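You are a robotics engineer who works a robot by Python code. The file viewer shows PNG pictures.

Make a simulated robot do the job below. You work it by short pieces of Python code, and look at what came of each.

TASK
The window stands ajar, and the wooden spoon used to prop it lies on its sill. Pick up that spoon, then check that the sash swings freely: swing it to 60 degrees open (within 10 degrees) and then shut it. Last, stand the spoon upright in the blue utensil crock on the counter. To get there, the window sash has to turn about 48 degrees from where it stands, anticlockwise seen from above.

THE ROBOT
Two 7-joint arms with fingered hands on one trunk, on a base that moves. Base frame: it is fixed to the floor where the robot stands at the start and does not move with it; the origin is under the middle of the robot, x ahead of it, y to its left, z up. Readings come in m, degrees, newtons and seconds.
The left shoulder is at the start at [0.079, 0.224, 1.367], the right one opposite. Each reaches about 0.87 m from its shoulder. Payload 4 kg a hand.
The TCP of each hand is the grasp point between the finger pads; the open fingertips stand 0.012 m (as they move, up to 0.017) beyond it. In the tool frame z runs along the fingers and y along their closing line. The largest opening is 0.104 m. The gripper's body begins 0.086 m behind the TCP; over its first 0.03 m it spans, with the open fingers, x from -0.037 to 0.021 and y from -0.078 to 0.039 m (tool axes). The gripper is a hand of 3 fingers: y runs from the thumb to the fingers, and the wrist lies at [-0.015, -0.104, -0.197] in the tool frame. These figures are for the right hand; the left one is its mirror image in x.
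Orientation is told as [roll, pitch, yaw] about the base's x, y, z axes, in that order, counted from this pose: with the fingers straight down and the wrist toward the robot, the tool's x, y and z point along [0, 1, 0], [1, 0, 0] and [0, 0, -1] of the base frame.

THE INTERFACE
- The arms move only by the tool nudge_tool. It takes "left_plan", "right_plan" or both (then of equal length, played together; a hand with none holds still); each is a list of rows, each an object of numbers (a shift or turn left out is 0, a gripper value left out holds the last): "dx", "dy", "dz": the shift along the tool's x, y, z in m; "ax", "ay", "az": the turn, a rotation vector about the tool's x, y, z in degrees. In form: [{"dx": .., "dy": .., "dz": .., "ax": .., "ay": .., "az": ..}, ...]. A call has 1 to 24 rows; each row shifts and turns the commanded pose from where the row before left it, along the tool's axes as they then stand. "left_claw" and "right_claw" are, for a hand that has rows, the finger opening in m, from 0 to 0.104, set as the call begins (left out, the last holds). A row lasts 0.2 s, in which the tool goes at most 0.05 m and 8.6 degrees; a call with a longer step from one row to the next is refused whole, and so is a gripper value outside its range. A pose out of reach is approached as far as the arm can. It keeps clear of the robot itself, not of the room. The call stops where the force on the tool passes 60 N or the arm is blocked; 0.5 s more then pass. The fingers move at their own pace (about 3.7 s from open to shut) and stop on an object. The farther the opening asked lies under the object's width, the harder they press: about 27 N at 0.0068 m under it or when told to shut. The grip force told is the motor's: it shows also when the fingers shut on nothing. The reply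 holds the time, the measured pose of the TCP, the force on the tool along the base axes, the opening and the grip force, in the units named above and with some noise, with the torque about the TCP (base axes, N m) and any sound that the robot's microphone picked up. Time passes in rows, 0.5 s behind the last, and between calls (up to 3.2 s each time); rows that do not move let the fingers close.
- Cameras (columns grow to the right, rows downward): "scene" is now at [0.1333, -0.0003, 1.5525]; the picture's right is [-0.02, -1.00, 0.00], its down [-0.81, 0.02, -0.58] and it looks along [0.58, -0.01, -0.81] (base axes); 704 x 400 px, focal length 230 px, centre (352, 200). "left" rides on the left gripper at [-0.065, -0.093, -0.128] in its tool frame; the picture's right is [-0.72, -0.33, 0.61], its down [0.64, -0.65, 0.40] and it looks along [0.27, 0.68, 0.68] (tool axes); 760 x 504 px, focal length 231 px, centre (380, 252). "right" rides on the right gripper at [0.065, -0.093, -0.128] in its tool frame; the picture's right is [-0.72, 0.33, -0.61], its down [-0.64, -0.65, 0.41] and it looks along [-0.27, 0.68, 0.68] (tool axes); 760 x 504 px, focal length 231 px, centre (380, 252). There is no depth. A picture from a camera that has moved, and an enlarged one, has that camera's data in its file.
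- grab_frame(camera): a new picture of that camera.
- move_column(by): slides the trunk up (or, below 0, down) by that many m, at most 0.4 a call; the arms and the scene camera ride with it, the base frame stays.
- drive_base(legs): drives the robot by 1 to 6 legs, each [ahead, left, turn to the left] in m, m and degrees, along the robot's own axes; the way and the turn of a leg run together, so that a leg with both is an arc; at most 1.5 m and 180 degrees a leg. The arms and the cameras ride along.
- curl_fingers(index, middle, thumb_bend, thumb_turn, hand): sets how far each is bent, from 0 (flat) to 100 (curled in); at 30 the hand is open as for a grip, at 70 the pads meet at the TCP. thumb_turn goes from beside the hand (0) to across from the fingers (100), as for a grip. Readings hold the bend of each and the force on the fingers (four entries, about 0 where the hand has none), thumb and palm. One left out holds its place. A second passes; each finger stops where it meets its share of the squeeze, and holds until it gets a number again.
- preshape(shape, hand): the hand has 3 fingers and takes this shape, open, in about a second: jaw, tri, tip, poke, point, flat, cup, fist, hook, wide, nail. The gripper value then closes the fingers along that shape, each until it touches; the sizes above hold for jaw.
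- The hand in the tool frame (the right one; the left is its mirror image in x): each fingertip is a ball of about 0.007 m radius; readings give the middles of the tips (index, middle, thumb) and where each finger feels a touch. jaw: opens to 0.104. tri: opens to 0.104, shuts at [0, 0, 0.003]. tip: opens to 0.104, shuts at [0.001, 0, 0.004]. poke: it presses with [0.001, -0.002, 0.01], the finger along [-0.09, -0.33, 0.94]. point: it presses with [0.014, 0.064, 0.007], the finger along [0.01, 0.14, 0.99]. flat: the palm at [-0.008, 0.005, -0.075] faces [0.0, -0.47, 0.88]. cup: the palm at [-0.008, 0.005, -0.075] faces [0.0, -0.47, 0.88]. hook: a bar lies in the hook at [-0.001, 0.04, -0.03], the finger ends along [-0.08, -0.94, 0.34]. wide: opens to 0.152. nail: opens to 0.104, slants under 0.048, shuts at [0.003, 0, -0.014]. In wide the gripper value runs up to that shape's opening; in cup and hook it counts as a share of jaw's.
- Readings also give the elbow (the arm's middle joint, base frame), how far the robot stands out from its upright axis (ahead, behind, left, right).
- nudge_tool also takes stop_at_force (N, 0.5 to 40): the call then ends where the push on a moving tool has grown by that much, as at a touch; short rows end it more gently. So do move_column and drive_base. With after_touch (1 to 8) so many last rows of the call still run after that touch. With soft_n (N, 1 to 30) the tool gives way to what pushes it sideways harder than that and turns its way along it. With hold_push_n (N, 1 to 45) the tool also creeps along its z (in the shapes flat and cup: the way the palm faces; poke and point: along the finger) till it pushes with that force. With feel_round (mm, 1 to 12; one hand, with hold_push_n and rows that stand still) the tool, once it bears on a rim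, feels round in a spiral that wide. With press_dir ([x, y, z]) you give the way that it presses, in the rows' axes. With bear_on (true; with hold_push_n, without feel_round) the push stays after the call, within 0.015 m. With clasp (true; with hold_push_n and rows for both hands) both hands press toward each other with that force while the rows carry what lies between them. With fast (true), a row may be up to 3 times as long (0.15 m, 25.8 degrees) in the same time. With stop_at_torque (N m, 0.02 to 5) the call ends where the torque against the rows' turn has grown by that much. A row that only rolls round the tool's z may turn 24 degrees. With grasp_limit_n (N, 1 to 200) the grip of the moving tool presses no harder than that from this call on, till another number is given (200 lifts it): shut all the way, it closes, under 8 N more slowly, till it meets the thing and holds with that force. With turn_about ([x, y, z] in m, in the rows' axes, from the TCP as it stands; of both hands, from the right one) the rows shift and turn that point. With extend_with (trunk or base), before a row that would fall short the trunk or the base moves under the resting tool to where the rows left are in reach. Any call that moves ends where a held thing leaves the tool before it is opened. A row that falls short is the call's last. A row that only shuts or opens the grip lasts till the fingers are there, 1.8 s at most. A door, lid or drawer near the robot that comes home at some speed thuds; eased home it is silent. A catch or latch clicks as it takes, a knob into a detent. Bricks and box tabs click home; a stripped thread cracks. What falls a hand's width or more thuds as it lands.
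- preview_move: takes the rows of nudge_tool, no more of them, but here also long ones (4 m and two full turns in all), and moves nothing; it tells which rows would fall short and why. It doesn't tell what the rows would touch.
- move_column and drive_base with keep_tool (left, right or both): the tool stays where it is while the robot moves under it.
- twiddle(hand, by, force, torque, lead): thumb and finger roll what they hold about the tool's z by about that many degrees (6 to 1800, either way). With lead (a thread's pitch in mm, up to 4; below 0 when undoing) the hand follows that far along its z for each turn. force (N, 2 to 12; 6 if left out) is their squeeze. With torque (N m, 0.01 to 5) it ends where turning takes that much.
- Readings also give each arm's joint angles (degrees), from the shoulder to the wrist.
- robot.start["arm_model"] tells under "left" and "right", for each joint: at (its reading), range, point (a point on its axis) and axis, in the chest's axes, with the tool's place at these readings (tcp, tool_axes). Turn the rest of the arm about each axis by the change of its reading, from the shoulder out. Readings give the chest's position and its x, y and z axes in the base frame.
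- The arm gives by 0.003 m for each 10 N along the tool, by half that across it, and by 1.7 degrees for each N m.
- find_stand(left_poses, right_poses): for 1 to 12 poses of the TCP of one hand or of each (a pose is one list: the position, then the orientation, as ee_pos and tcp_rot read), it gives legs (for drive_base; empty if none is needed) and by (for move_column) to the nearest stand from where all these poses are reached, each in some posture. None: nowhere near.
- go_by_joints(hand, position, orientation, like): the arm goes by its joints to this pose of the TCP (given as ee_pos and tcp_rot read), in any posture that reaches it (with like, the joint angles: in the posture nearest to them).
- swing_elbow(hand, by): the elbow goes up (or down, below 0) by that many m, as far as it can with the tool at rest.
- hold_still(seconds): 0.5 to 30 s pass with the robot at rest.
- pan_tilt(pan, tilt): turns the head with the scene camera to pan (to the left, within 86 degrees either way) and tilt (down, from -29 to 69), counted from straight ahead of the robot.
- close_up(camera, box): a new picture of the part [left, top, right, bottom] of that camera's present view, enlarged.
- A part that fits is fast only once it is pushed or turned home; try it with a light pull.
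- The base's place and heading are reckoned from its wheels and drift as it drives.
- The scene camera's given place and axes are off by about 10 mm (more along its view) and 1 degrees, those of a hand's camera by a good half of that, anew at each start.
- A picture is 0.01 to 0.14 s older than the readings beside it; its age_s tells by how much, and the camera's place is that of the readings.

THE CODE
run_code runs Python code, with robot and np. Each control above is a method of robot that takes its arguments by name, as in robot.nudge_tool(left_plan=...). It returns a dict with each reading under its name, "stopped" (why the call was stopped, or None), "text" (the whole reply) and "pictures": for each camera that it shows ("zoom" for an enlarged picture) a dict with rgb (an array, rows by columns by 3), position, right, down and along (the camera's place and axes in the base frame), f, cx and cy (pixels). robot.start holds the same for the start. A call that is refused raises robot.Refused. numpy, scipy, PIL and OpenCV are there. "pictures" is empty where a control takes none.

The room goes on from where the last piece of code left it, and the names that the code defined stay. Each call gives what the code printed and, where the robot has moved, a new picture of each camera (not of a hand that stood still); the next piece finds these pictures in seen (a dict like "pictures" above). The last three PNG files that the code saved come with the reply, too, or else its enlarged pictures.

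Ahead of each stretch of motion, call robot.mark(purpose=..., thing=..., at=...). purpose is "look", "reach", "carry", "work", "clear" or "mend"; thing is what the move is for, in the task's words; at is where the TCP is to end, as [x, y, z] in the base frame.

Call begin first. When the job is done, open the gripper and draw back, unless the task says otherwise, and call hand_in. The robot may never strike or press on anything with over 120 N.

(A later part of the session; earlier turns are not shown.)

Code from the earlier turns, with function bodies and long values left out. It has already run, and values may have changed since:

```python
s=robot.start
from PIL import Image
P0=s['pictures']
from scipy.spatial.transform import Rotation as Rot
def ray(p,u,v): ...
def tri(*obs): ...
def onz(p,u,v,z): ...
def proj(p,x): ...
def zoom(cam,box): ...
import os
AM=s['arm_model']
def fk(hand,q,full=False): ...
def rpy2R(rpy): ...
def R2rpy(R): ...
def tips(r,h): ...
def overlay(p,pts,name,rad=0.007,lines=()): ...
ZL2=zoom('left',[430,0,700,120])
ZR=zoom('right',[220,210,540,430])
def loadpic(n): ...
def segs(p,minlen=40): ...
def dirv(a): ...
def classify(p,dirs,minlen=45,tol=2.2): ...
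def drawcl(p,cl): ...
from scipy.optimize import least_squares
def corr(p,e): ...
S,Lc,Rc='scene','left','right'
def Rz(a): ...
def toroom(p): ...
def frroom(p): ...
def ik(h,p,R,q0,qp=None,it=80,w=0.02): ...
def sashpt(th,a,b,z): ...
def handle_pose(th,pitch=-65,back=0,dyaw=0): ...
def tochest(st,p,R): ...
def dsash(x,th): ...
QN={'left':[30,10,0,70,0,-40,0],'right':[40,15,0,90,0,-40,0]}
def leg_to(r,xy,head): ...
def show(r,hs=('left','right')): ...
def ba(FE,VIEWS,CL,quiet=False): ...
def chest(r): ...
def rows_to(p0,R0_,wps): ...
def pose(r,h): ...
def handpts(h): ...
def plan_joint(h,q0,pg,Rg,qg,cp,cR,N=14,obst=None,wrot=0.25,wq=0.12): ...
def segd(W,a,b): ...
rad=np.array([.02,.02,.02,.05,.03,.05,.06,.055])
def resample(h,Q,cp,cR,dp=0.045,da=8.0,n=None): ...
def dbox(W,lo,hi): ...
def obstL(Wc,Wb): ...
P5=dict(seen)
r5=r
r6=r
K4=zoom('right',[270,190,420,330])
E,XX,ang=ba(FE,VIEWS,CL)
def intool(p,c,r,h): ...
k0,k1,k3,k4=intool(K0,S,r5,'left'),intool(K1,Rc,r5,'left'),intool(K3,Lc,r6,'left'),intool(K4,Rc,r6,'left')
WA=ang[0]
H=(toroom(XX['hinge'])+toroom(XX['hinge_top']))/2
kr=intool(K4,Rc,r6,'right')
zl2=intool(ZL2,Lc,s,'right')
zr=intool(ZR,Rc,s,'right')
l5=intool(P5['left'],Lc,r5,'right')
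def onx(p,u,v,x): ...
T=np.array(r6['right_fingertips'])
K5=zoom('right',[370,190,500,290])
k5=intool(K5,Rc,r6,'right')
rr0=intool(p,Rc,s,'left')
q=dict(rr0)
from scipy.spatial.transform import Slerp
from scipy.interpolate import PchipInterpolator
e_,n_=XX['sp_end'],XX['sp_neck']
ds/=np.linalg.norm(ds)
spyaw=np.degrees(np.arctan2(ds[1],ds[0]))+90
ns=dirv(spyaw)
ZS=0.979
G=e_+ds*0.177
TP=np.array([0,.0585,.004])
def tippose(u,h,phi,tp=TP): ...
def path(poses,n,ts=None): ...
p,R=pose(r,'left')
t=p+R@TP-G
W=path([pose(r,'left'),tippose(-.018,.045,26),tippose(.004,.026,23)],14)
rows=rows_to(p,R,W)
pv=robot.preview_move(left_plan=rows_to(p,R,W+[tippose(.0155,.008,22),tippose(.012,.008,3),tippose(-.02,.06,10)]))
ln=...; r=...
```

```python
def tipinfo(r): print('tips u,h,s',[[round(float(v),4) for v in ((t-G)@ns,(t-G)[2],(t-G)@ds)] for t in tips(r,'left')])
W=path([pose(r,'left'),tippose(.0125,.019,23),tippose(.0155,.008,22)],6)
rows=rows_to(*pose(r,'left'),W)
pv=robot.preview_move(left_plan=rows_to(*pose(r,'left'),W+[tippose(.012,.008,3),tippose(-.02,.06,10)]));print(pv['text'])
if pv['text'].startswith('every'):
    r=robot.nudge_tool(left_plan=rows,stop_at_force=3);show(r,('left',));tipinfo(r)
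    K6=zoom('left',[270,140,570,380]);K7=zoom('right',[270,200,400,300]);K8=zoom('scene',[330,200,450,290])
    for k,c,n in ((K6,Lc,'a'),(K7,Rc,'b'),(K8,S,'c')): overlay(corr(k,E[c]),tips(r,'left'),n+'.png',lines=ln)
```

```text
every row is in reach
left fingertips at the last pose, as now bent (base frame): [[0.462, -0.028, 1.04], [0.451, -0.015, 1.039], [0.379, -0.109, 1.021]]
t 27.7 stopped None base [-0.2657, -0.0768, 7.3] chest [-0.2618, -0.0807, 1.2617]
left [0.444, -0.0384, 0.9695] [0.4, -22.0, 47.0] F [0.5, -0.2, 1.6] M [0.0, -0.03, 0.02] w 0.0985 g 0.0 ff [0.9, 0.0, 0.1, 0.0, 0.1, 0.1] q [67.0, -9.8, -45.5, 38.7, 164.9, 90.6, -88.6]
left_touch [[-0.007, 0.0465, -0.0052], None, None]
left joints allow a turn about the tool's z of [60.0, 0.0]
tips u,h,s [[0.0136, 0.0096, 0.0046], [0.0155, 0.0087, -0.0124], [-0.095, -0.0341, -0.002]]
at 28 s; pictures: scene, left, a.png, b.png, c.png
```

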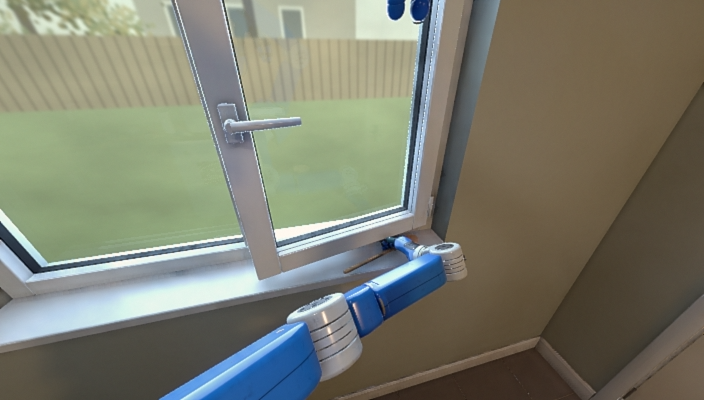

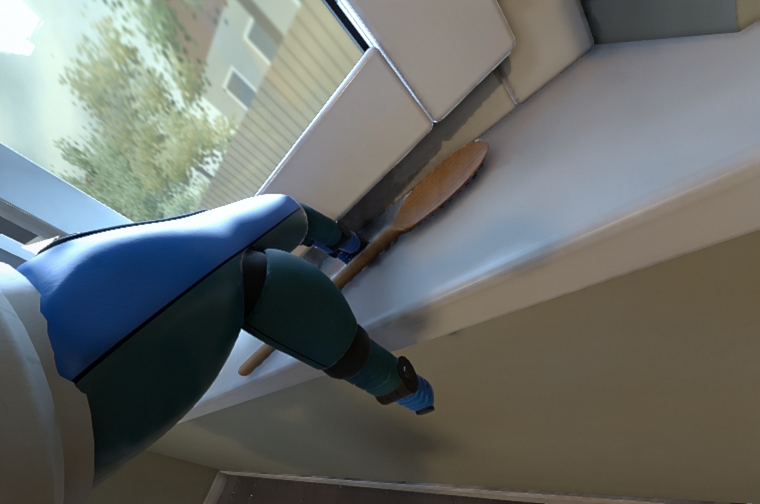

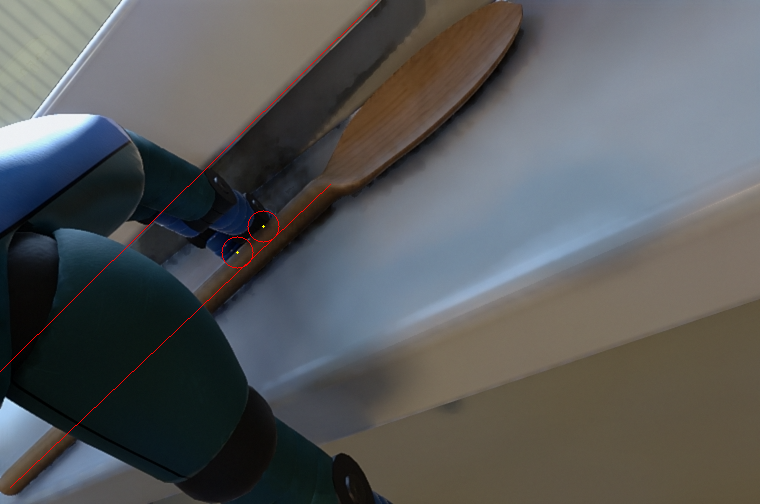

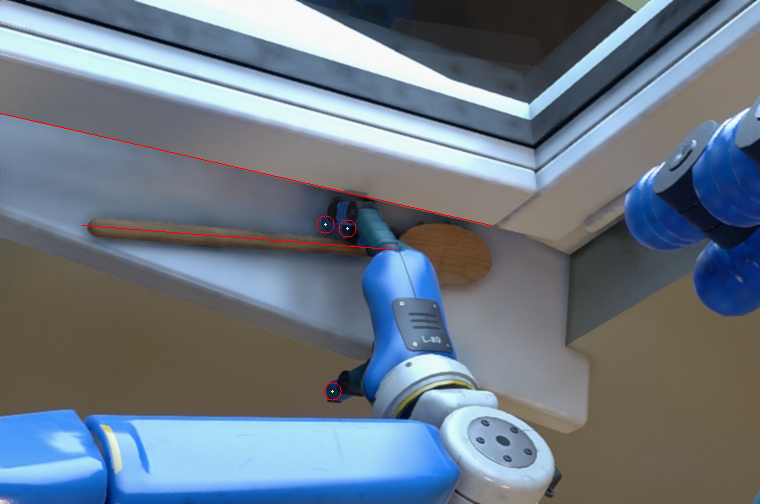

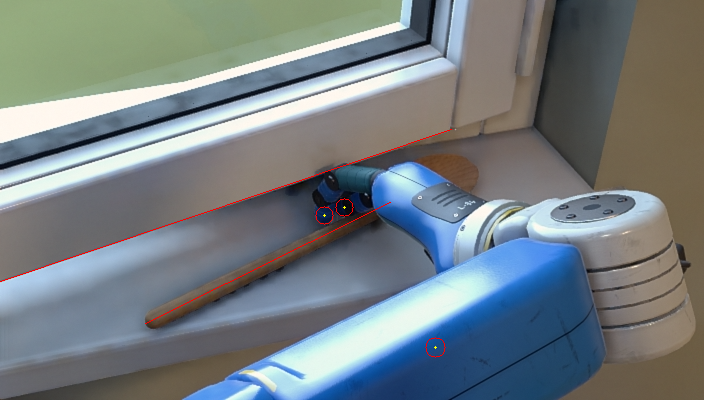

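```python
p,R=pose(r,'left');u0=(p-G)@ns;print(u0)
def tcppose(u,htip,phi,y):
    R=rpy2R([0,-phi,spyaw]);return G+ns*u+[0,0,htip-(R@np.array([0,y,.004]))[2]],R
W=[tcppose(u0+(-.046-u0)*k/6,.009,22-20*k/6,max(.045,.056-.014*(.2*k+.25))) for k in range(1,7)]
robot.mark(purpose='reach',thing='wooden spoon',at=[float(v) for v in W[-1][0]])
r=robot.nudge_tool(left_plan=rows_to(p,R,W),left_claw=0.075);show(r,('left',));tipinfo(r);print(W[-1][0])
K6=zoom('left',[270,160,570,400]);K7=zoom('right',[270,200,400,300]);K8=zoom('scene',[330,200,450,290])
for k,c,n in ((K6,Lc,'a'),(K7,Rc,'b'),(K8,S,'c')): overlay(corr(k,E[c]),tips(r,'left'),n+'.png',lines=ln)
```

```text
-0.04037181170864431
t 29.6 stopped None base [-0.2657, -0.0767, 7.3] chest [-0.2617, -0.0804, 1.2617]
left [0.4428, -0.0428, 0.9918] [-0.1, -2.3, 47.4] F [0.5, -0.5, 1.5] M [0.06, -0.01, -0.03] w 0.076 g 0.0 ff [0.0, 1.9, 0.1, 0.0, 0.0, 0.1] q [68.9, -11.5, -20.1, 39.4, 164.8, 91.5, -103.1]
left_touch [None, [0.0098, 0.0437, 0.0123], None]
left joints allow a turn about the tool's z of [40.0, 0.0]
tips u,h,s [[0.0006, 0.0113, 0.0072], [-0.0016, 0.0113, -0.0103], [-0.0937, 0.0079, 0.0005]]
[ 0.4412 -0.0435  0.9904]
at 30 s; pictures: scene, left, a.png, b.png, c.png
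```

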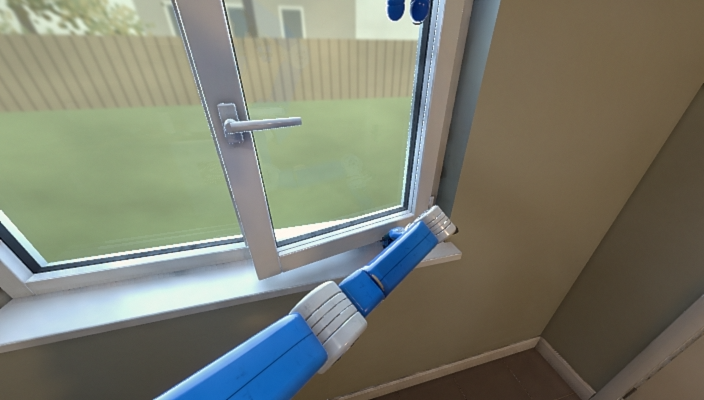

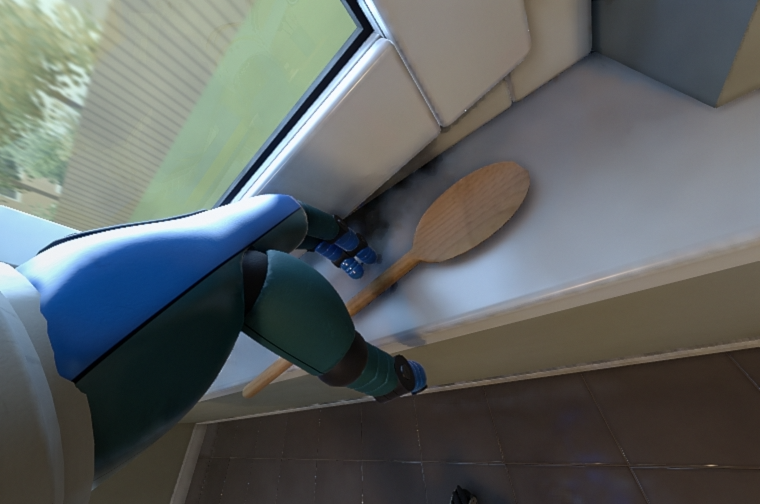

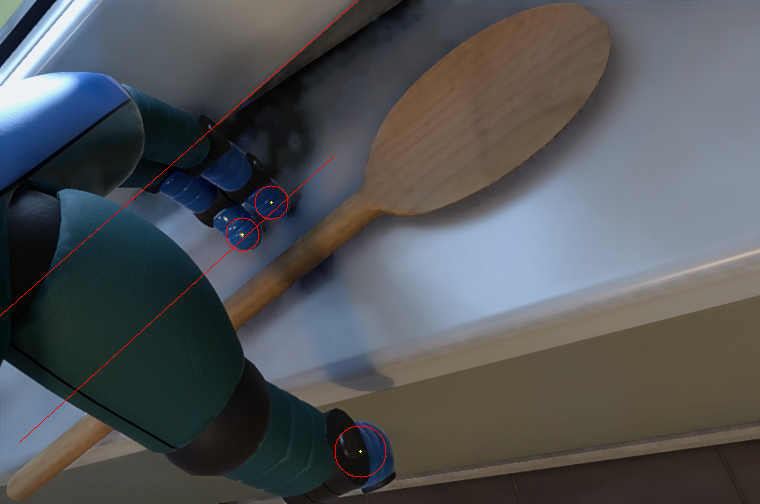

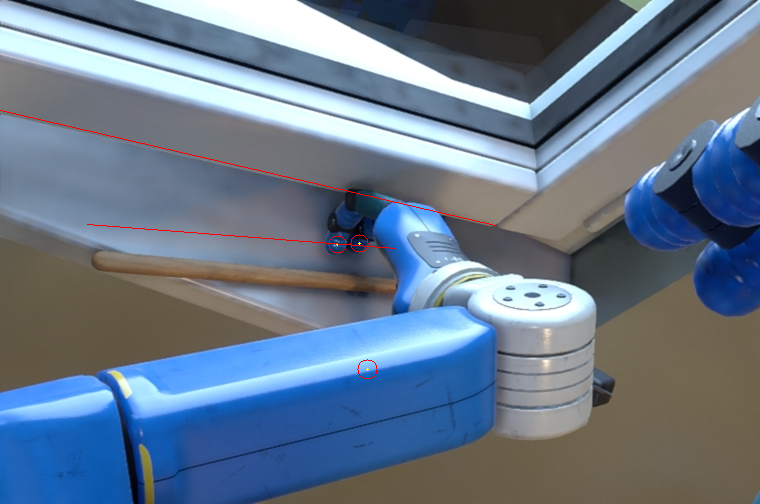

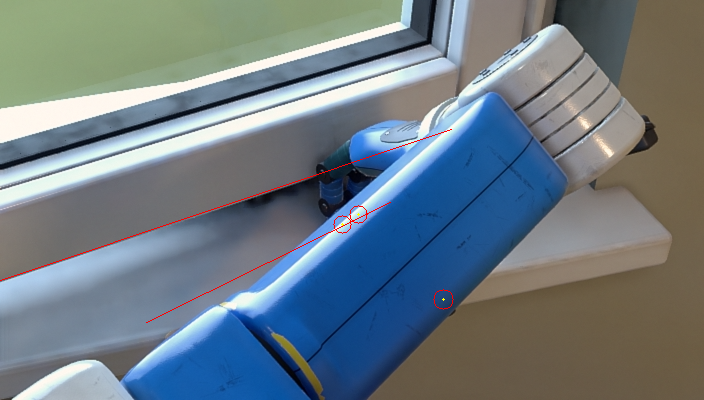

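```python
k=corr(K6,E['left'])
for uv in ((372,198),(12,495),(595,15)):
    t=onz(k,*uv,.988)-G;print(round(t@ns,4),round(t@ds,4))
p,R=pose(r,'left');Rg=rpy2R([0,0,spyaw])
W=[(G+ns*u+[0,0,.9945-ZS],Rg) for u in np.linspace(-.0445,-.037,13)]
robot.mark(purpose='reach',thing='wooden spoon',at=[float(v) for v in W[-1][0]])
r=robot.nudge_tool(left_plan=rows_to(p,R,W),left_claw=0.0,grasp_limit_n=16);show(r,('left',));tipinfo(r);print(r['left_fingertips'])
K6=zoom('left',[270,190,570,430]);K7=zoom('right',[270,200,400,300])
```

```text
-0.0291 0.0414
-0.0262 -0.1731
-0.0306 0.1263
t 32.9 stopped None base [-0.2657, -0.0768, 7.3] chest [-0.2615, -0.0806, 1.2617]
left [0.446, -0.0379, 0.9927] [-0.3, 0.5, 47.3] F [0.0, 0.2, 1.2] M [-0.03, -0.03, -0.02] w 0.0103 g 16.1 ff [6.0, 5.2, 0.0, 0.0, 10.2, 0.1] q [70.1, -11.4, -15.8, 37.6, 164.9, 90.6, -105.2]
left_touch [[-0.007, 0.0075, 0.0029], [0.0108, 0.0033, 0.0056], [0.0002, -0.0061, 0.004]]
left joints allow a turn about the tool's z of [40.0, 0.0]
tips u,h,s [[-0.0267, 0.0108, 0.0064], [-0.0296, 0.0094, -0.011], [-0.0488, 0.0121, 0.0017]]
[[-0.0066, 0.012, 0.0028], [0.0108, 0.0091, 0.0042], [-0.0019, -0.0101, 0.0017]]
at 33 s; pictures: scene, left, 067_zoom.png, 068_zoom.png
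```

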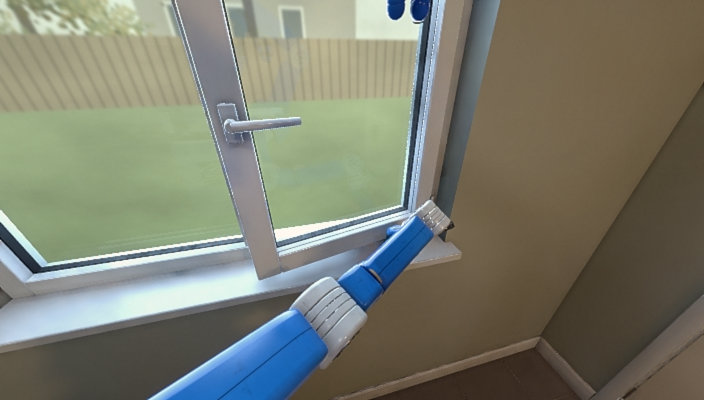

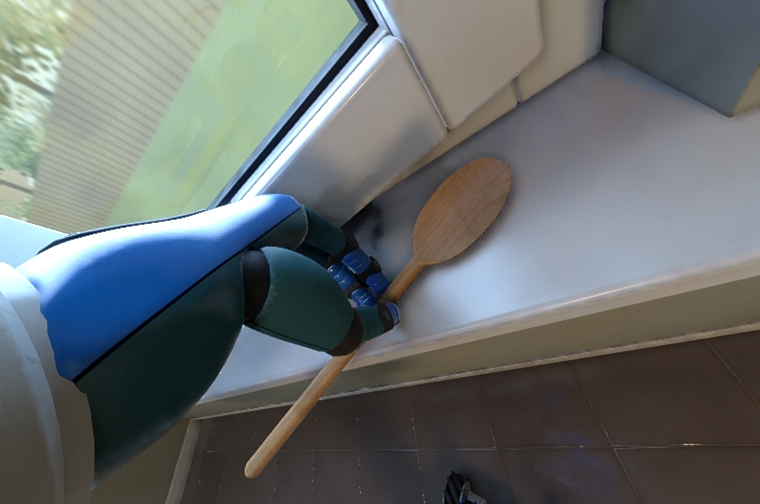

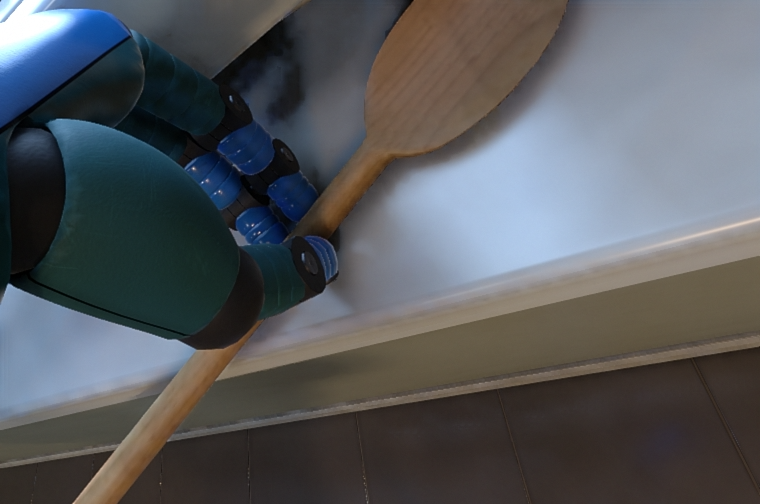

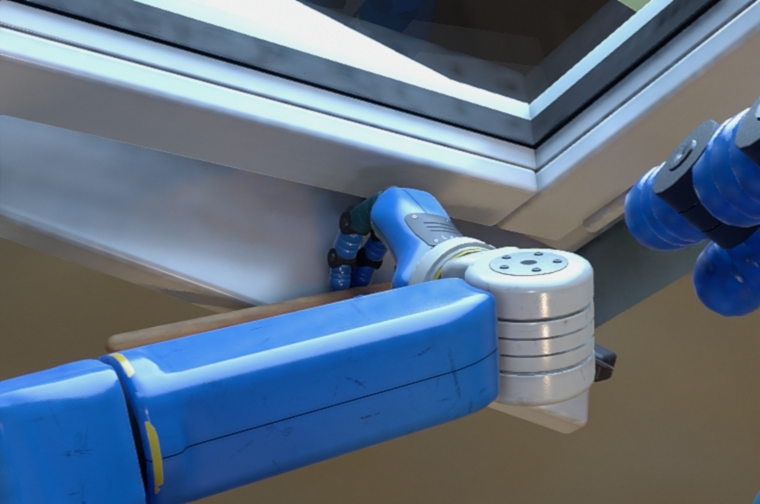

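```python
p,R=pose(r,'left');nw=dirv(WA);tw=dirv(WA+90)
keys=[(p,R),(p+[0,0,.012]-nw*.002,R),(p+[0,0,.025]-nw*.035+tw*.012,rpy2R([0,-2,45])),(p+[0,0,.045]-nw*.11+tw*.08,rpy2R([0,-8,33]))]
W=path(keys,9,ts=np.array([0,2.5,5.5,9]))
rows=rows_to(p,R,W);pv=robot.preview_move(left_plan=rows);print(pv['text'])
if pv['text'].startswith('every'):
    robot.mark(purpose='carry',thing='wooden spoon',at=[float(v) for v in W[-1][0]])
    r=robot.nudge_tool(left_plan=rows);show(r,('left',));print(r['left_fingertips'])
```

```text
every row is in reach
left fingertips at the last pose, as now bent (base frame): [[0.325, -0.019, 1.036], [0.312, -0.007, 1.035], [0.304, -0.028, 1.034]]
t 36.0 stopped None base [-0.2657, -0.0768, 7.3] chest [-0.2618, -0.0803, 1.2619]
left [0.3102, -0.0206, 1.0379] [0.2, -8.2, 33.4] F [-0.3, 0.4, -0.1] M [-0.01, 0.02, -0.01] w 0.0093 g 15.9 ff [5.9, 6.1, 0.1, 0.1, 11.2, 0.1] q [43.6, -1.3, -34.0, 98.0, 161.0, 113.9, -120.3]
left_touch [[-0.0061, 0.0066, 0.004], [0.0086, 0.0031, 0.0045], [0.0008, -0.0066, 0.0035]]
left joints allow a turn about the tool's z of [30.0, -10.0]
[[-0.0049, 0.0096, 0.003], [0.0099, 0.0071, 0.0037], [-0.0017, -0.0109, 0.0027]]
at 36 s; pictures: scene, left
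```

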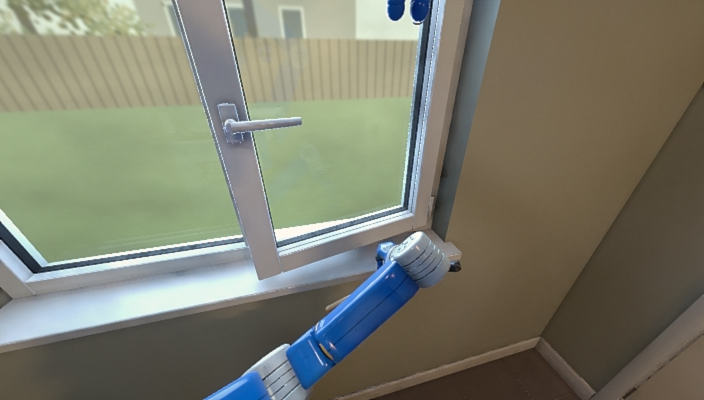

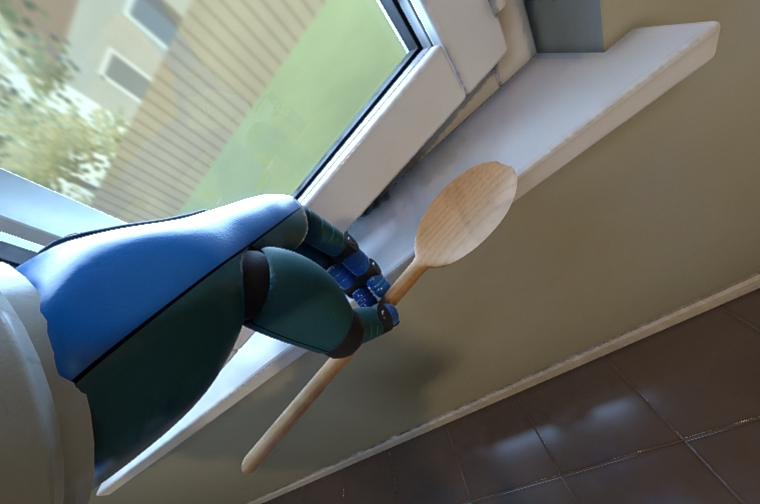

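```python
P7=dict(seen);r7=r
cp,cR=chest(r);print(H)
def hpose(th,pitch=-70,back=0,a=0.465,b=0.035,z=1.420):
    R=rpy2R([0,pitch,th+WA]);return frroom(sashpt(th,a,b,z))-back*R[:,2],R
def obstR(Wc,Wb):
    Wr=Wb@Rz(-WA).T
    o=[np.maximum(0,rad+.18-segd(Wc,[0,0,-.5],[0.0,0,.25])),np.maximum(0,rad+.045-segd(Wr,[.31,.13,1.42],[.339,0,1.42])),np.maximum(0,rad+.05-np.array([dsash(w,12) for w in Wr])),[0.5*max(0,.12+Wc[6,1])]]
    return np.concatenate(o)*3
qr0=np.array(r['right_joint angles']);PR={}
for pitch in (-70,-55):
    pg,Rg=hpose(12,pitch,0.08)
    qg,e=ik('right',cR.T@(pg-cp),cR.T@Rg,QN['right']);print(qg,e)
    Q,c=plan_joint('right',qr0,pg,Rg,qg,cp,cR,N=12,obst=obstR);PR[pitch]=Q
    for q in Q:
        p,R,pts,_=fk('right',q,True);print('  ',q.round(0),toroom(cR@p+cp).round(2),R2rpy(cR@R).round(0),pts[3].round(2))
    print(len(resample('right',np.vstack([qr0,Q]),cp,cR)))
    W=resample('right',np.vstack([qr0,Q]),cp,cR,n=12)+[hpose(t,pitch) for t in (12,24,36,48,61,48,36,24,12,-1)]+[hpose(0,pitch,.08)]
    print(robot.preview_move(right_plan=rows_to(*pose(r,'right'),W))['text'])
```

```text
[ 0.461  -0.3967  0.    ]
[ 59.0773 -19.     -20.7208 118.2467 -13.2404 -68.0203  16.019 ] 2.94673834589545e-05
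   [ 144.   50.  -60.   94.  108. -110.   81.] [ 0.04 -0.04  1.53] [ 2. -6.  9.] [ 0.23 -0.29  0.31]
   [ 142.   49.  -59.   98.  101. -106.   83.] [ 0.06 -0.03  1.52] [  3. -12.  11.] [ 0.24 -0.29  0.3 ]
   [ 139.   49.  -58.  102.   94. -102.   84.] [ 0.08 -0.03  1.52] [  4. -18.  13.] [ 0.26 -0.29  0.3 ]
   [137.  48. -58. 106.  87. -98.  86.] [ 0.1  -0.02  1.51] [  5. -24.  15.] [ 0.27 -0.29  0.29]
   [134.  47. -58. 110.  79. -95.  88.] [ 0.13 -0.01  1.5 ] [  6. -30.  17.] [ 0.28 -0.29  0.28]
   [131.  47. -59. 113.  70. -91.  90.] [ 0.15 -0.    1.49] [  6. -36.  19.] [ 0.29 -0.28  0.27]
   [129.  46. -60. 116.  61. -88.  92.] [0.17 0.01 1.49] [  7. -42.  21.] [ 0.3  -0.28  0.26]
   [126.  45. -62. 119.  51. -85.  94.] [0.19 0.01 1.48] [  7. -48.  24.] [ 0.32 -0.28  0.24]
   [123.  44. -65. 121.  41. -82.  96.] [0.21 0.02 1.47] [  7. -54.  26.] [ 0.33 -0.28  0.23]
   [119.  43. -68. 122.  30. -79.  98.] [0.22 0.02 1.46] [  6. -59.  30.] [ 0.34 -0.28  0.21]
   [116.  42. -70. 122.  19. -76. 100.] [0.24 0.03 1.46] [  4. -65.  34.] [ 0.35 -0.28  0.2 ]
   [113.  41. -73. 121.   8. -72. 103.] [0.26 0.04 1.45] [  0. -70.  41.] [ 0.36 -0.28  0.18]
10
every row is in reach
right fingertips at the last pose, as now bent (base frame): [[0.291, 0.246, 1.502], [0.301, 0.231, 1.503], [0.259, 0.221, 1.392]]
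[ 75.7266 -17.4406 -11.0347 109.6438  -4.5203 -86.7182  16.585 ] 3.1265574739782526e-05
   [ 144.   50.  -60.   92.  109. -110.   80.] [ 0.04 -0.04  1.53] [ 2. -5. 10.] [ 0.23 -0.29  0.31]
   [ 142.   49.  -60.   95.  104. -106.   80.] [ 0.06 -0.03  1.53] [ 3. -9. 12.] [ 0.24 -0.29  0.3 ]
   [ 140.   48.  -59.   98.   98. -102.   80.] [ 0.08 -0.03  1.52] [  3. -14.  14.] [ 0.25 -0.29  0.3 ]
   [138.  48. -59. 101.  92. -98.  81.] [ 0.1  -0.02  1.51] [  4. -19.  16.] [ 0.26 -0.28  0.29]
   [136.  47. -59. 103.  86. -94.  81.] [ 0.13 -0.01  1.51] [  5. -24.  19.] [ 0.27 -0.28  0.28]
   [133.  46. -59. 106.  80. -90.  82.] [ 0.15 -0.    1.5 ] [  5. -28.  21.] [ 0.29 -0.28  0.28]
   [131.  46. -60. 108.  73. -86.  83.] [0.17 0.   1.5 ] [  5. -33.  23.] [ 0.3  -0.28  0.27]
   [128.  45. -61. 110.  66. -82.  84.] [0.19 0.01 1.49] [  5. -37.  26.] [ 0.31 -0.28  0.26]
   [125.  44. -62. 111.  58. -78.  85.] [0.21 0.02 1.48] [  4. -42.  29.] [ 0.32 -0.28  0.24]
   [123.  43. -64. 112.  50. -74.  86.] [0.23 0.02 1.48] [  3. -46.  33.] [ 0.33 -0.28  0.23]
   [120.  42. -65. 112.  42. -70.  87.] [0.25 0.03 1.47] [  2. -51.  36.] [ 0.34 -0.28  0.22]
   [117.  41. -67. 112.  34. -65.  88.] [0.27 0.04 1.47] [  0. -55.  41.] [ 0.35 -0.27  0.2 ]
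8
every row is in reach
right fingertips at the last pose, as now bent (base frame): [[0.312, 0.256, 1.513], [0.321, 0.242, 1.514], [0.255, 0.218, 1.418]]
at 36 s; pictures: scene
```

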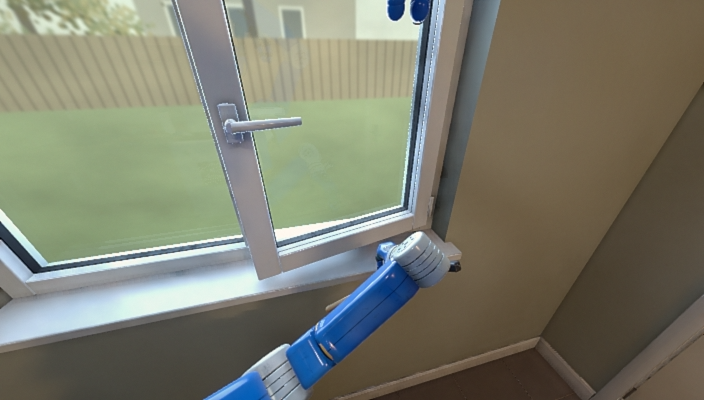

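```python
PITCH=-60
l7=intool(P7['left'],Lc,r7,'left');s7=intool(P7['scene'],S,r7,'left')
print('end',tri((l7,245,471),(s7,327,308)),onz(l7,245,471,.004),'neck',onz(l7,421,263,.004),'tip',onz(l7,511,166,.004))
SPT=np.array([[.172,-.04,.004],[-.123,.03,.006]])
q=PR[-55][-1]
for th in list(range(12,63,2)):
    pg,Rg=hpose(th,PITCH);q,e=ik('right',cR.T@(pg-cp),cR.T@Rg,q);pts=fk('right',q,True)[2]
    if th%10==2: print(th,q.round(0),round(e,4),pts[3].round(2),round(dsash(toroom(cR@pts[3]+cp),th),3))
PK=(frroom([0.19,0.36,0.99]),rpy2R([0,5,15]))
WL=path([pose(r,'left'),(frroom([0.21,0.02,1.01]),rpy2R([0,0,15])),PK],18)
q=r['left_joint angles']
for p,R in WL[::2]+WL[-1:]:
    q,e=ik('left',cR.T@(p-cp),cR.T@R,q);print(np.round(q),round(e,4),[toroom(p+R@t).round(2).tolist() for t in SPT])
WR=path([pose(r,'right'),hpose(12,PITCH,.07)],18)
print(robot.preview_move(left_plan=rows_to(*pose(r,'left'),WL),right_plan=rows_to(*pose(r,'right'),WR))['text'])
```

```text
end (array([ 0.169 , -0.0385,  0.0002]), [0.0032, 0.0032]) [ 0.173  -0.0404  0.004 ] neck [-0.0381  0.0071  0.004 ] tip [-0.1223  0.0212  0.004 ]
12 [110.  33. -72. 104.  16. -62.  94.] 0.0 [ 0.38 -0.24  0.16] 0.442
22 [106.  48. -68. 122.  18. -54.  95.] 0.0 [ 0.36 -0.32  0.15] 0.474
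32 [100.  65. -63. 134.  21. -39.  96.] 0.0 [ 0.32 -0.41  0.14] 0.53
42 [ 91.  85. -57. 139.  22. -14.  98.] 0.0 [ 0.23 -0.49  0.12] 0.579
52 [ 69. 101. -40. 135.  28.  16.  94.] 0.0 [ 0.15 -0.52  0.11] 0.56
62 [ 62. 111. -43. 125.  32.  47.  90.] 0.0 [ 0.1  -0.52  0.12] 0.482
[  34.   -7.  -28.  105.  152.  111. -134.] 0.0 [[0.21, 0.03, 1.02], [0.29, -0.26, 1.03]]
[  25.   -5.  -24.  119.  154.  111. -146.] 0.0 [[0.21, 0.09, 1.02], [0.26, -0.21, 1.02]]
[  16.   -4.  -19.  129.  159.  111. -157.] 0.0 [[0.21, 0.15, 1.01], [0.23, -0.15, 1.01]]
[   9.   -5.  -13.  137.  160.  111. -168.] 0.0104 [[0.21, 0.21, 1.01], [0.21, -0.09, 1.0]]
[   5.   -1.  -11.  140.  160.  111. -168.] 0.0324 [[0.2, 0.27, 1.0], [0.2, -0.04, 1.0]]
[   3.    3.   -7.  140.  160.  111. -168.] 0.0607 [[0.2, 0.33, 1.0], [0.19, 0.02, 0.99]]
[  -0.    7.   -3.  140.  160.  111. -168.] 0.0865 [[0.19, 0.39, 0.99], [0.19, 0.08, 0.99]]
[  -3.   11.    1.  140.  160.  111. -168.] 0.1095 [[0.19, 0.45, 0.99], [0.19, 0.14, 0.98]]
[ -10.   14.    6.  140.  160.  104. -168.] 0.1301 [[0.19, 0.51, 0.99], [0.19, 0.2, 0.98]]
[ -14.   15.    8.  140.  160.   99. -168.] 0.1395 [[0.19, 0.54, 0.99], [0.19, 0.23, 0.98]]
left hand would fall short: row 8, 9, 10, 11, 12, 13, 14, 15, 16, 17, 18 (row 8: joint 5, 7 at its end (1 is at the shoulder); short by 0.012 m and 1.0 degrees; another posture of the arm reaches the last pose; with extend_with the robot looks for a place from which the rows are in reach)
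left fingertips at the last pose, as now bent (base frame): [[0.004, 0.405, 0.985], [-0.003, 0.418, 0.984], [-0.017, 0.403, 0.988]]
right fingertips at the last pose, as now bent (base frame): [[0.239, 0.19, 1.504], [0.251, 0.178, 1.505], [0.198, 0.146, 1.404]]
at 36 s; pictures: scene
```

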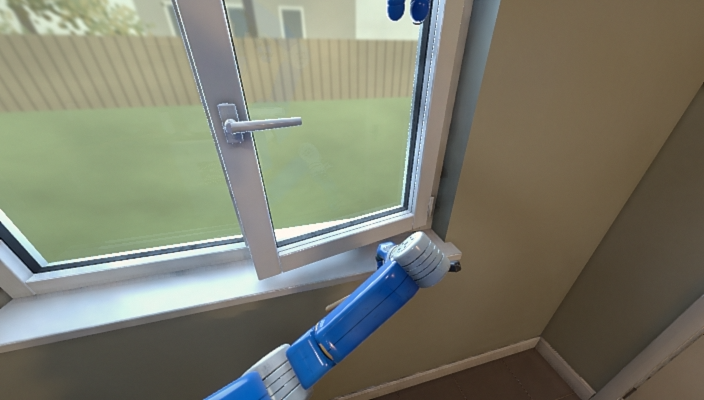

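```python
SPT=np.array([[.172,-.04,.003],[-.122,.021,.004]])
def plan_free(h,q0,qg,N,cost,goal,hp,m=8):
    rg=np.array(AM[h]['range']);lo,hi=rg[:,0]+m,rg[:,1]-m
    Q0=np.clip(np.array([q0+(qg-q0)*k for k in np.linspace(0,1,N+1)[1:]]),lo+.1,hi-.1);sz={}
    def res(x):
        Q=np.vstack([q0,x.reshape(-1,7)]);F=[fk(h,q,True) for q in Q];out=[]
        for i in range(1,N+1):
            p,R,pts,_=F[i]
            out+=list(p-F[i-1][0])+list(Rot.from_matrix(R@F[i-1][1].T).as_rotvec()*.25)+list(np.radians(Q[i]-Q[i-1])*.12)
            W=np.vstack([p+hp@R.T,pts[3],(pts[3]+pts[5])/2]);out+=list(cost(W))
        sz['m']=len(out)//N
        return np.r_[out,goal(W,p,R,Q[-1])]
    n=len(res(Q0.ravel()));m=sz['m'];Sp=np.zeros((n,7*N),bool)
    for i in range(N): Sp[i*m:(i+1)*m,max(0,i-1)*7:(i+1)*7]=True
    Sp[N*m:,-7:]=True
    so=least_squares(res,Q0.ravel(),bounds=(np.tile(lo,N),np.tile(hi,N)),jac_sparsity=Sp,max_nfev=150)
    return so.x.reshape(-1,7),so.cost
hpL=np.vstack([SPT,handpts('left')]);radL=np.r_[.01,.03,rad]
def costL(Wc):
    Wr=(Wc@cR.T+cp)@Rz(-WA).T
    return 3*np.concatenate([np.maximum(0,radL+.16-segd(Wc,[0,0,-.8],[0.0,0,.25])),np.maximum(0,Wr[:,0]+radL-.31),[0.5*max(0,.15-Wc[-2,1])]])
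def goalL(Wc,p,R,q):
    Wr=(Wc@cR.T+cp)@Rz(-WA).T;dr=np.linalg.norm((Wr-H)[:,:2],axis=1)-.57;dz=1.02-Wr[:,2]
    return 5*np.r_[np.maximum(0,radL+.07-np.maximum(dr,dz)),np.maximum(0,Wr[:,0]+radL-.28)]
ql0=np.array(r['left_joint angles'])
Q,c=plan_free('left',ql0,np.array([-10,15,-15,100,150,70,-130.]),8,costL,goalL,hpL);print(c)
for q in Q:
    p,R,pts,_=fk('left',q,True);print('  ',q.round(0),toroom(cR@p+cp).round(2),R2rpy(cR@R).round(0),pts[3].round(2),pts[5].round(2),[toroom(cR@(p+R@t)+cp).round(2).tolist() for t in SPT])
WL=resample('left',np.vstack([ql0,Q]),cp,cR,n=14)
WR=path([pose(r,'right'),hpose(12,PITCH,.07)],14)
print(robot.preview_move(left_plan=rows_to(*pose(r,'left'),WL),right_plan=rows_to(*pose(r,'right'),WR))['text'])
```

```text
0.007485958897487472
   [  34.   -2.  -40.  103.  153.  107. -119.] [ 0.24 -0.17  1.  ] [ -2. -13.  31.] [ 0.27  0.17 -0.25] [ 0.41 -0.06 -0.09] [[0.19, -0.0, 0.98], [0.26, -0.29, 1.01]]
   [  30.    0.  -44.  103.  148.  103. -115.] [ 0.23 -0.16  0.97] [ -2. -17.  31.] [ 0.25  0.19 -0.27] [ 0.39 -0.06 -0.13] [[0.19, 0.01, 0.95], [0.25, -0.28, 0.98]]
   [  25.    2.  -48.  103.  143.   98. -112.] [ 0.22 -0.16  0.95] [ -3. -22.  31.] [ 0.23  0.2  -0.28] [ 0.37 -0.06 -0.17] [[0.19, 0.02, 0.92], [0.25, -0.28, 0.96]]
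   [  21.    4.  -52.  103.  138.   94. -108.] [ 0.22 -0.15  0.92] [ -3. -26.  30.] [ 0.21  0.22 -0.29] [ 0.35 -0.06 -0.21] [[0.18, 0.02, 0.89], [0.24, -0.27, 0.93]]
   [  18.    7.  -55.  101.  133.   90. -103.] [ 0.21 -0.14  0.89] [ -3. -29.  30.] [ 0.19  0.23 -0.3 ] [ 0.33 -0.05 -0.25] [[0.18, 0.03, 0.86], [0.23, -0.26, 0.91]]
   [ 14.   8. -58.  99. 127.  86. -98.] [ 0.2  -0.13  0.87] [ -3. -33.  29.] [ 0.17  0.24 -0.31] [ 0.32 -0.04 -0.29] [[0.18, 0.05, 0.84], [0.22, -0.25, 0.88]]
   [ 11.  10. -60.  97. 121.  82. -92.] [ 0.2  -0.11  0.84] [ -3. -37.  27.] [ 0.15  0.25 -0.31] [ 0.3  -0.03 -0.32] [[0.18, 0.06, 0.81], [0.21, -0.24, 0.86]]
   [  8.  12. -62.  93. 115.  79. -87.] [ 0.19 -0.1   0.82] [ -3. -40.  26.] [ 0.13  0.26 -0.31] [ 0.28 -0.02 -0.36] [[0.18, 0.07, 0.78], [0.2, -0.23, 0.84]]
every row is in reach
left fingertips at the last pose, as now bent (base frame): [[0.227, 0.0, 0.824], [0.22, 0.013, 0.821], [0.211, -0.003, 0.811]]
right fingertips at the last pose, as now bent (base frame): [[0.239, 0.19, 1.505], [0.251, 0.178, 1.505], [0.198, 0.146, 1.404]]
at 36 s; pictures: scene
```

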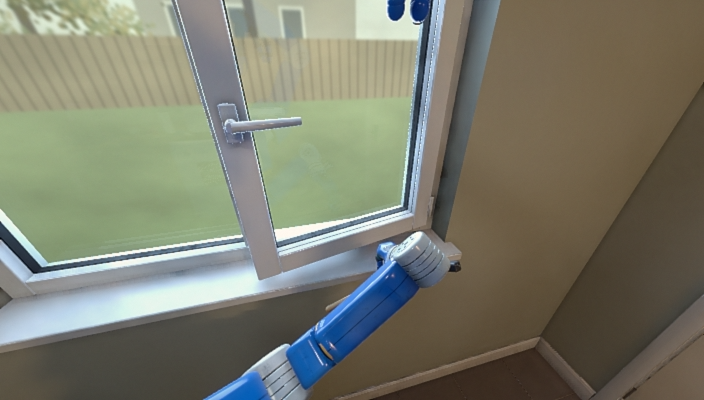

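```python
robot.mark(purpose='reach',thing='window sash handle',at=[float(v) for v in hpose(12,PITCH)[0]])
r=robot.nudge_tool(left_plan=rows_to(*pose(r,'left'),WL),right_plan=rows_to(*pose(r,'right'),WR),right_claw=0.055);show(r);print(r['left_elbow'],r['right_elbow'],WR[-1][0])
cp,cR=chest(r)
pts=fk('left',r['left_joint angles'],True)[2]
for k in (0,.25,.5,.75,1):
    w=toroom(cR@(pts[3]*(1-k)+pts[5]*k)+cp);print(w,np.linalg.norm((w-H)[:2]))
hl=[(hpose(12,a=.417)[0],hpose(12,a=.54)[0])]
K9=zoom('right',[150,120,480,380]);K10=zoom('scene',[200,70,380,190])
overlay(corr(K9,E['right']),list(tips(r,'right'))+[hpose(12)[0]],'a.png',lines=hl);overlay(corr(K10,E['scene']),list(tips(r,'right'))+[hpose(12)[0]],'b.png',lines=hl);
```

```text
t 40.1 stopped None base [-0.2657, -0.0768, 7.3] chest [-0.2628, -0.0785, 1.2624]
left [0.2169, 0.0009, 0.8207] [-3.1, -40.5, 26.0] F [-0.3, 0.0, 0.2] M [0.0, 0.01, 0.01] w 0.0082 g 16.1 ff [5.7, 6.3, 0.1, 0.1, 11.9, 0.0] q [14.9, 14.2, -68.3, 92.7, 120.7, 85.7, -83.0]
right [0.2211, 0.1636, 1.4558] [-0.4, -60.1, 41.1] F [-0.1, 0.1, -0.2] M [-0.03, -0.01, -0.01] w 0.0549 g 0.1 ff [0.0, 0.0, 0.0, 0.1, 0.1, 0.0] q [121.4, 42.8, -76.2, 114.6, 25.0, -64.0, 100.1]
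left_touch [[-0.0057, 0.0056, 0.0041], [0.0109, 0.0022, 0.0049], [0.0006, -0.0061, 0.0041]]
left joints allow a turn about the tool's z of [80.0, -50.0]
right joints allow a turn about the tool's z of [110.0, -180.0]
[-0.1348, 0.2122, 0.9591] [0.1067, -0.3123, 1.4827] [0.2187 0.1642 1.455 ]
[-0.0135  0.2489  0.9597] 0.8012378016097449
[-0.0141  0.1699  0.945 ] 0.7394483808944569
[-0.0147  0.0909  0.9303] 0.6812278856709734
[-0.0154  0.0119  0.9156] 0.6275703843819832
[-0.016  -0.0671  0.9009] 0.5797442310366266
at 40 s; pictures: scene, right, left, a.png, b.png
```

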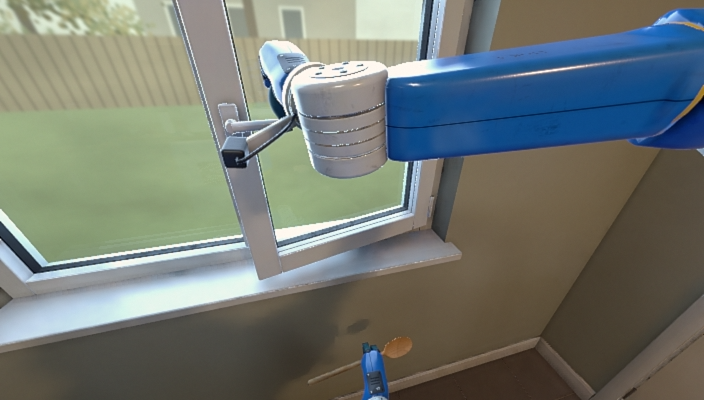

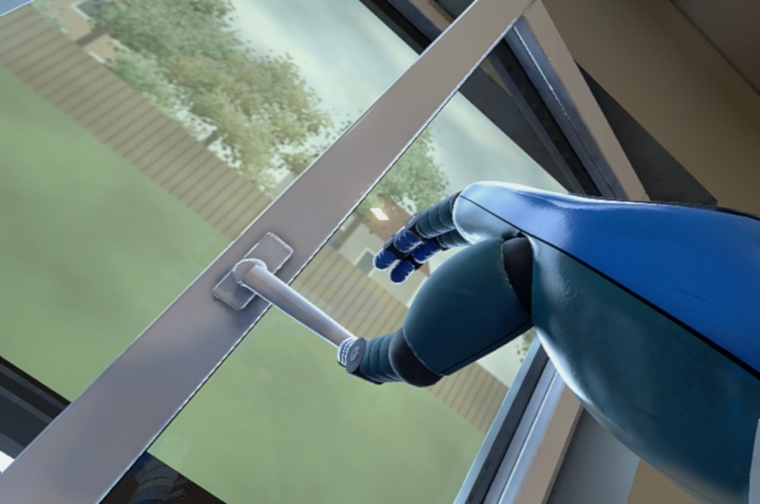

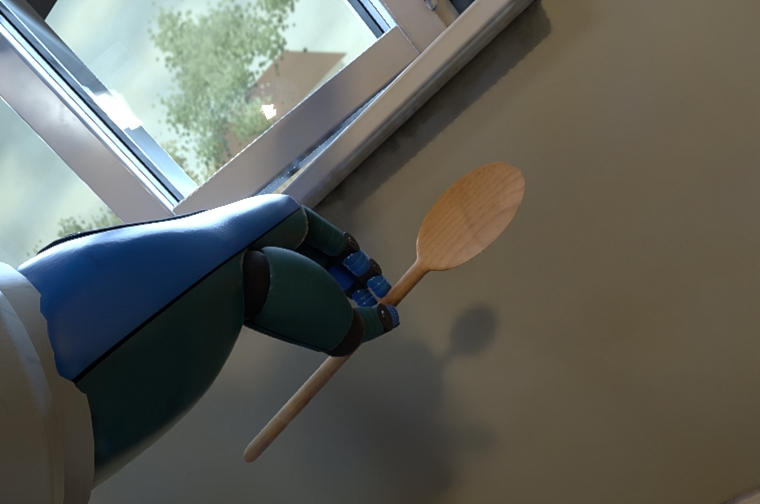

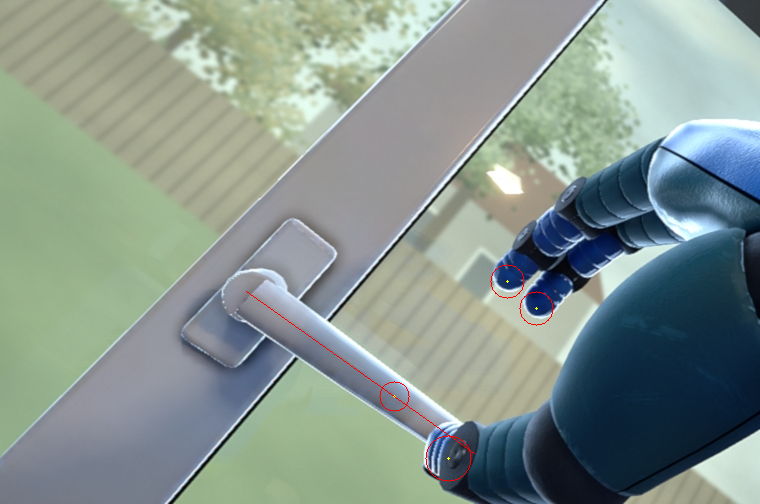

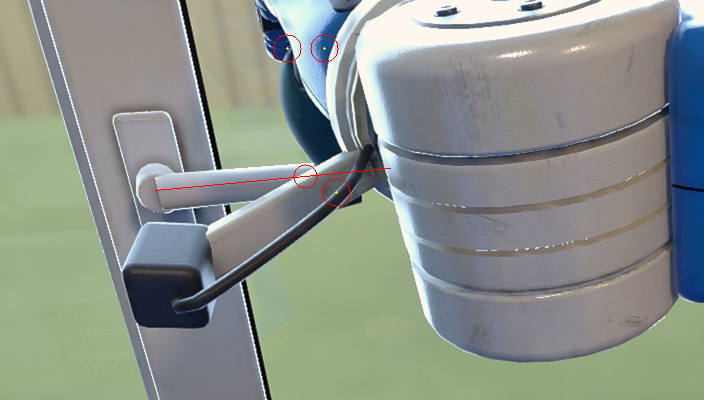

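```python
r8=r;P8=dict(seen)
print(r['left_fingertips'])
K11=zoom('left',[320,230,470,340]);K12=zoom('scene',[300,320,425,400])
l8=intool(K11,Lc,r,'left');s8=intool(K12,S,r,'left')
overlay(l8,r['left_fingertips'],'a.png');overlay(s8,r['left_fingertips'],'b.png');
```

```text
[[-0.0062, 0.0092, 0.0025], [0.0099, 0.0071, 0.0037], [-0.0017, -0.0109, 0.0027]]
at 40 s; pictures: a.png, b.png
```

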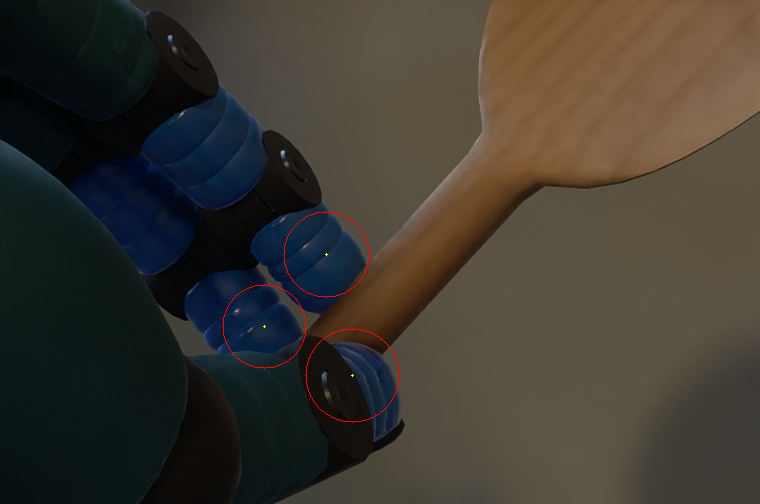

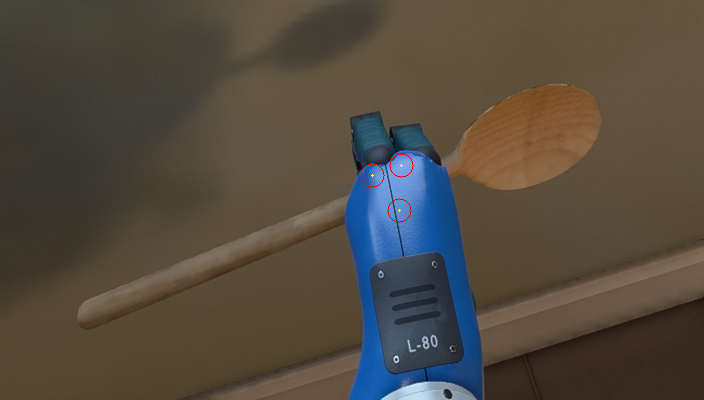

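```python
l8f=intool(P8['left'],Lc,r8,'left')
en=tri((l8f,248,461),(s8,78,316));nk=tri((l8,513,160),(s8,458,163));tp=tri((l8f,518,167),(s8,597,108));print(en,nk,tp)
a,b=en[0],nk[0];print('at grip',a+(b-a)*a[0]/(a[0]-b[0]))
fs=sorted(f for f in os.listdir('pics') if f.endswith('_left.png'));print(fs[-8:])
ims=[np.array(Image.open('pics/'+f).convert('RGB').crop((340,230,460,340)).resize((480,440),Image.BICUBIC)) for f in fs[-6:]]
Image.fromarray(np.clip(np.vstack([np.hstack(ims[:3]),np.hstack(ims[3:])])*1.6,0,255).astype(np.uint8)).save('a.png')
```

```text
(array([ 0.175 , -0.0327,  0.0104]), [0.0021, 0.0021]) (array([-0.0385,  0.0041,  0.0076]), [0.0003, 0.0003]) (array([-0.1231,  0.0166,  0.0076]), [0.0012, 0.0012])
at grip [-0.     -0.0025  0.0081]
['060_left.png', '065_left.png', '069_left.png', '072_left.png', '075_left.png', '077_left.png', '079_left.png', '083_left.png']
at 40 s; pictures: a.png
```

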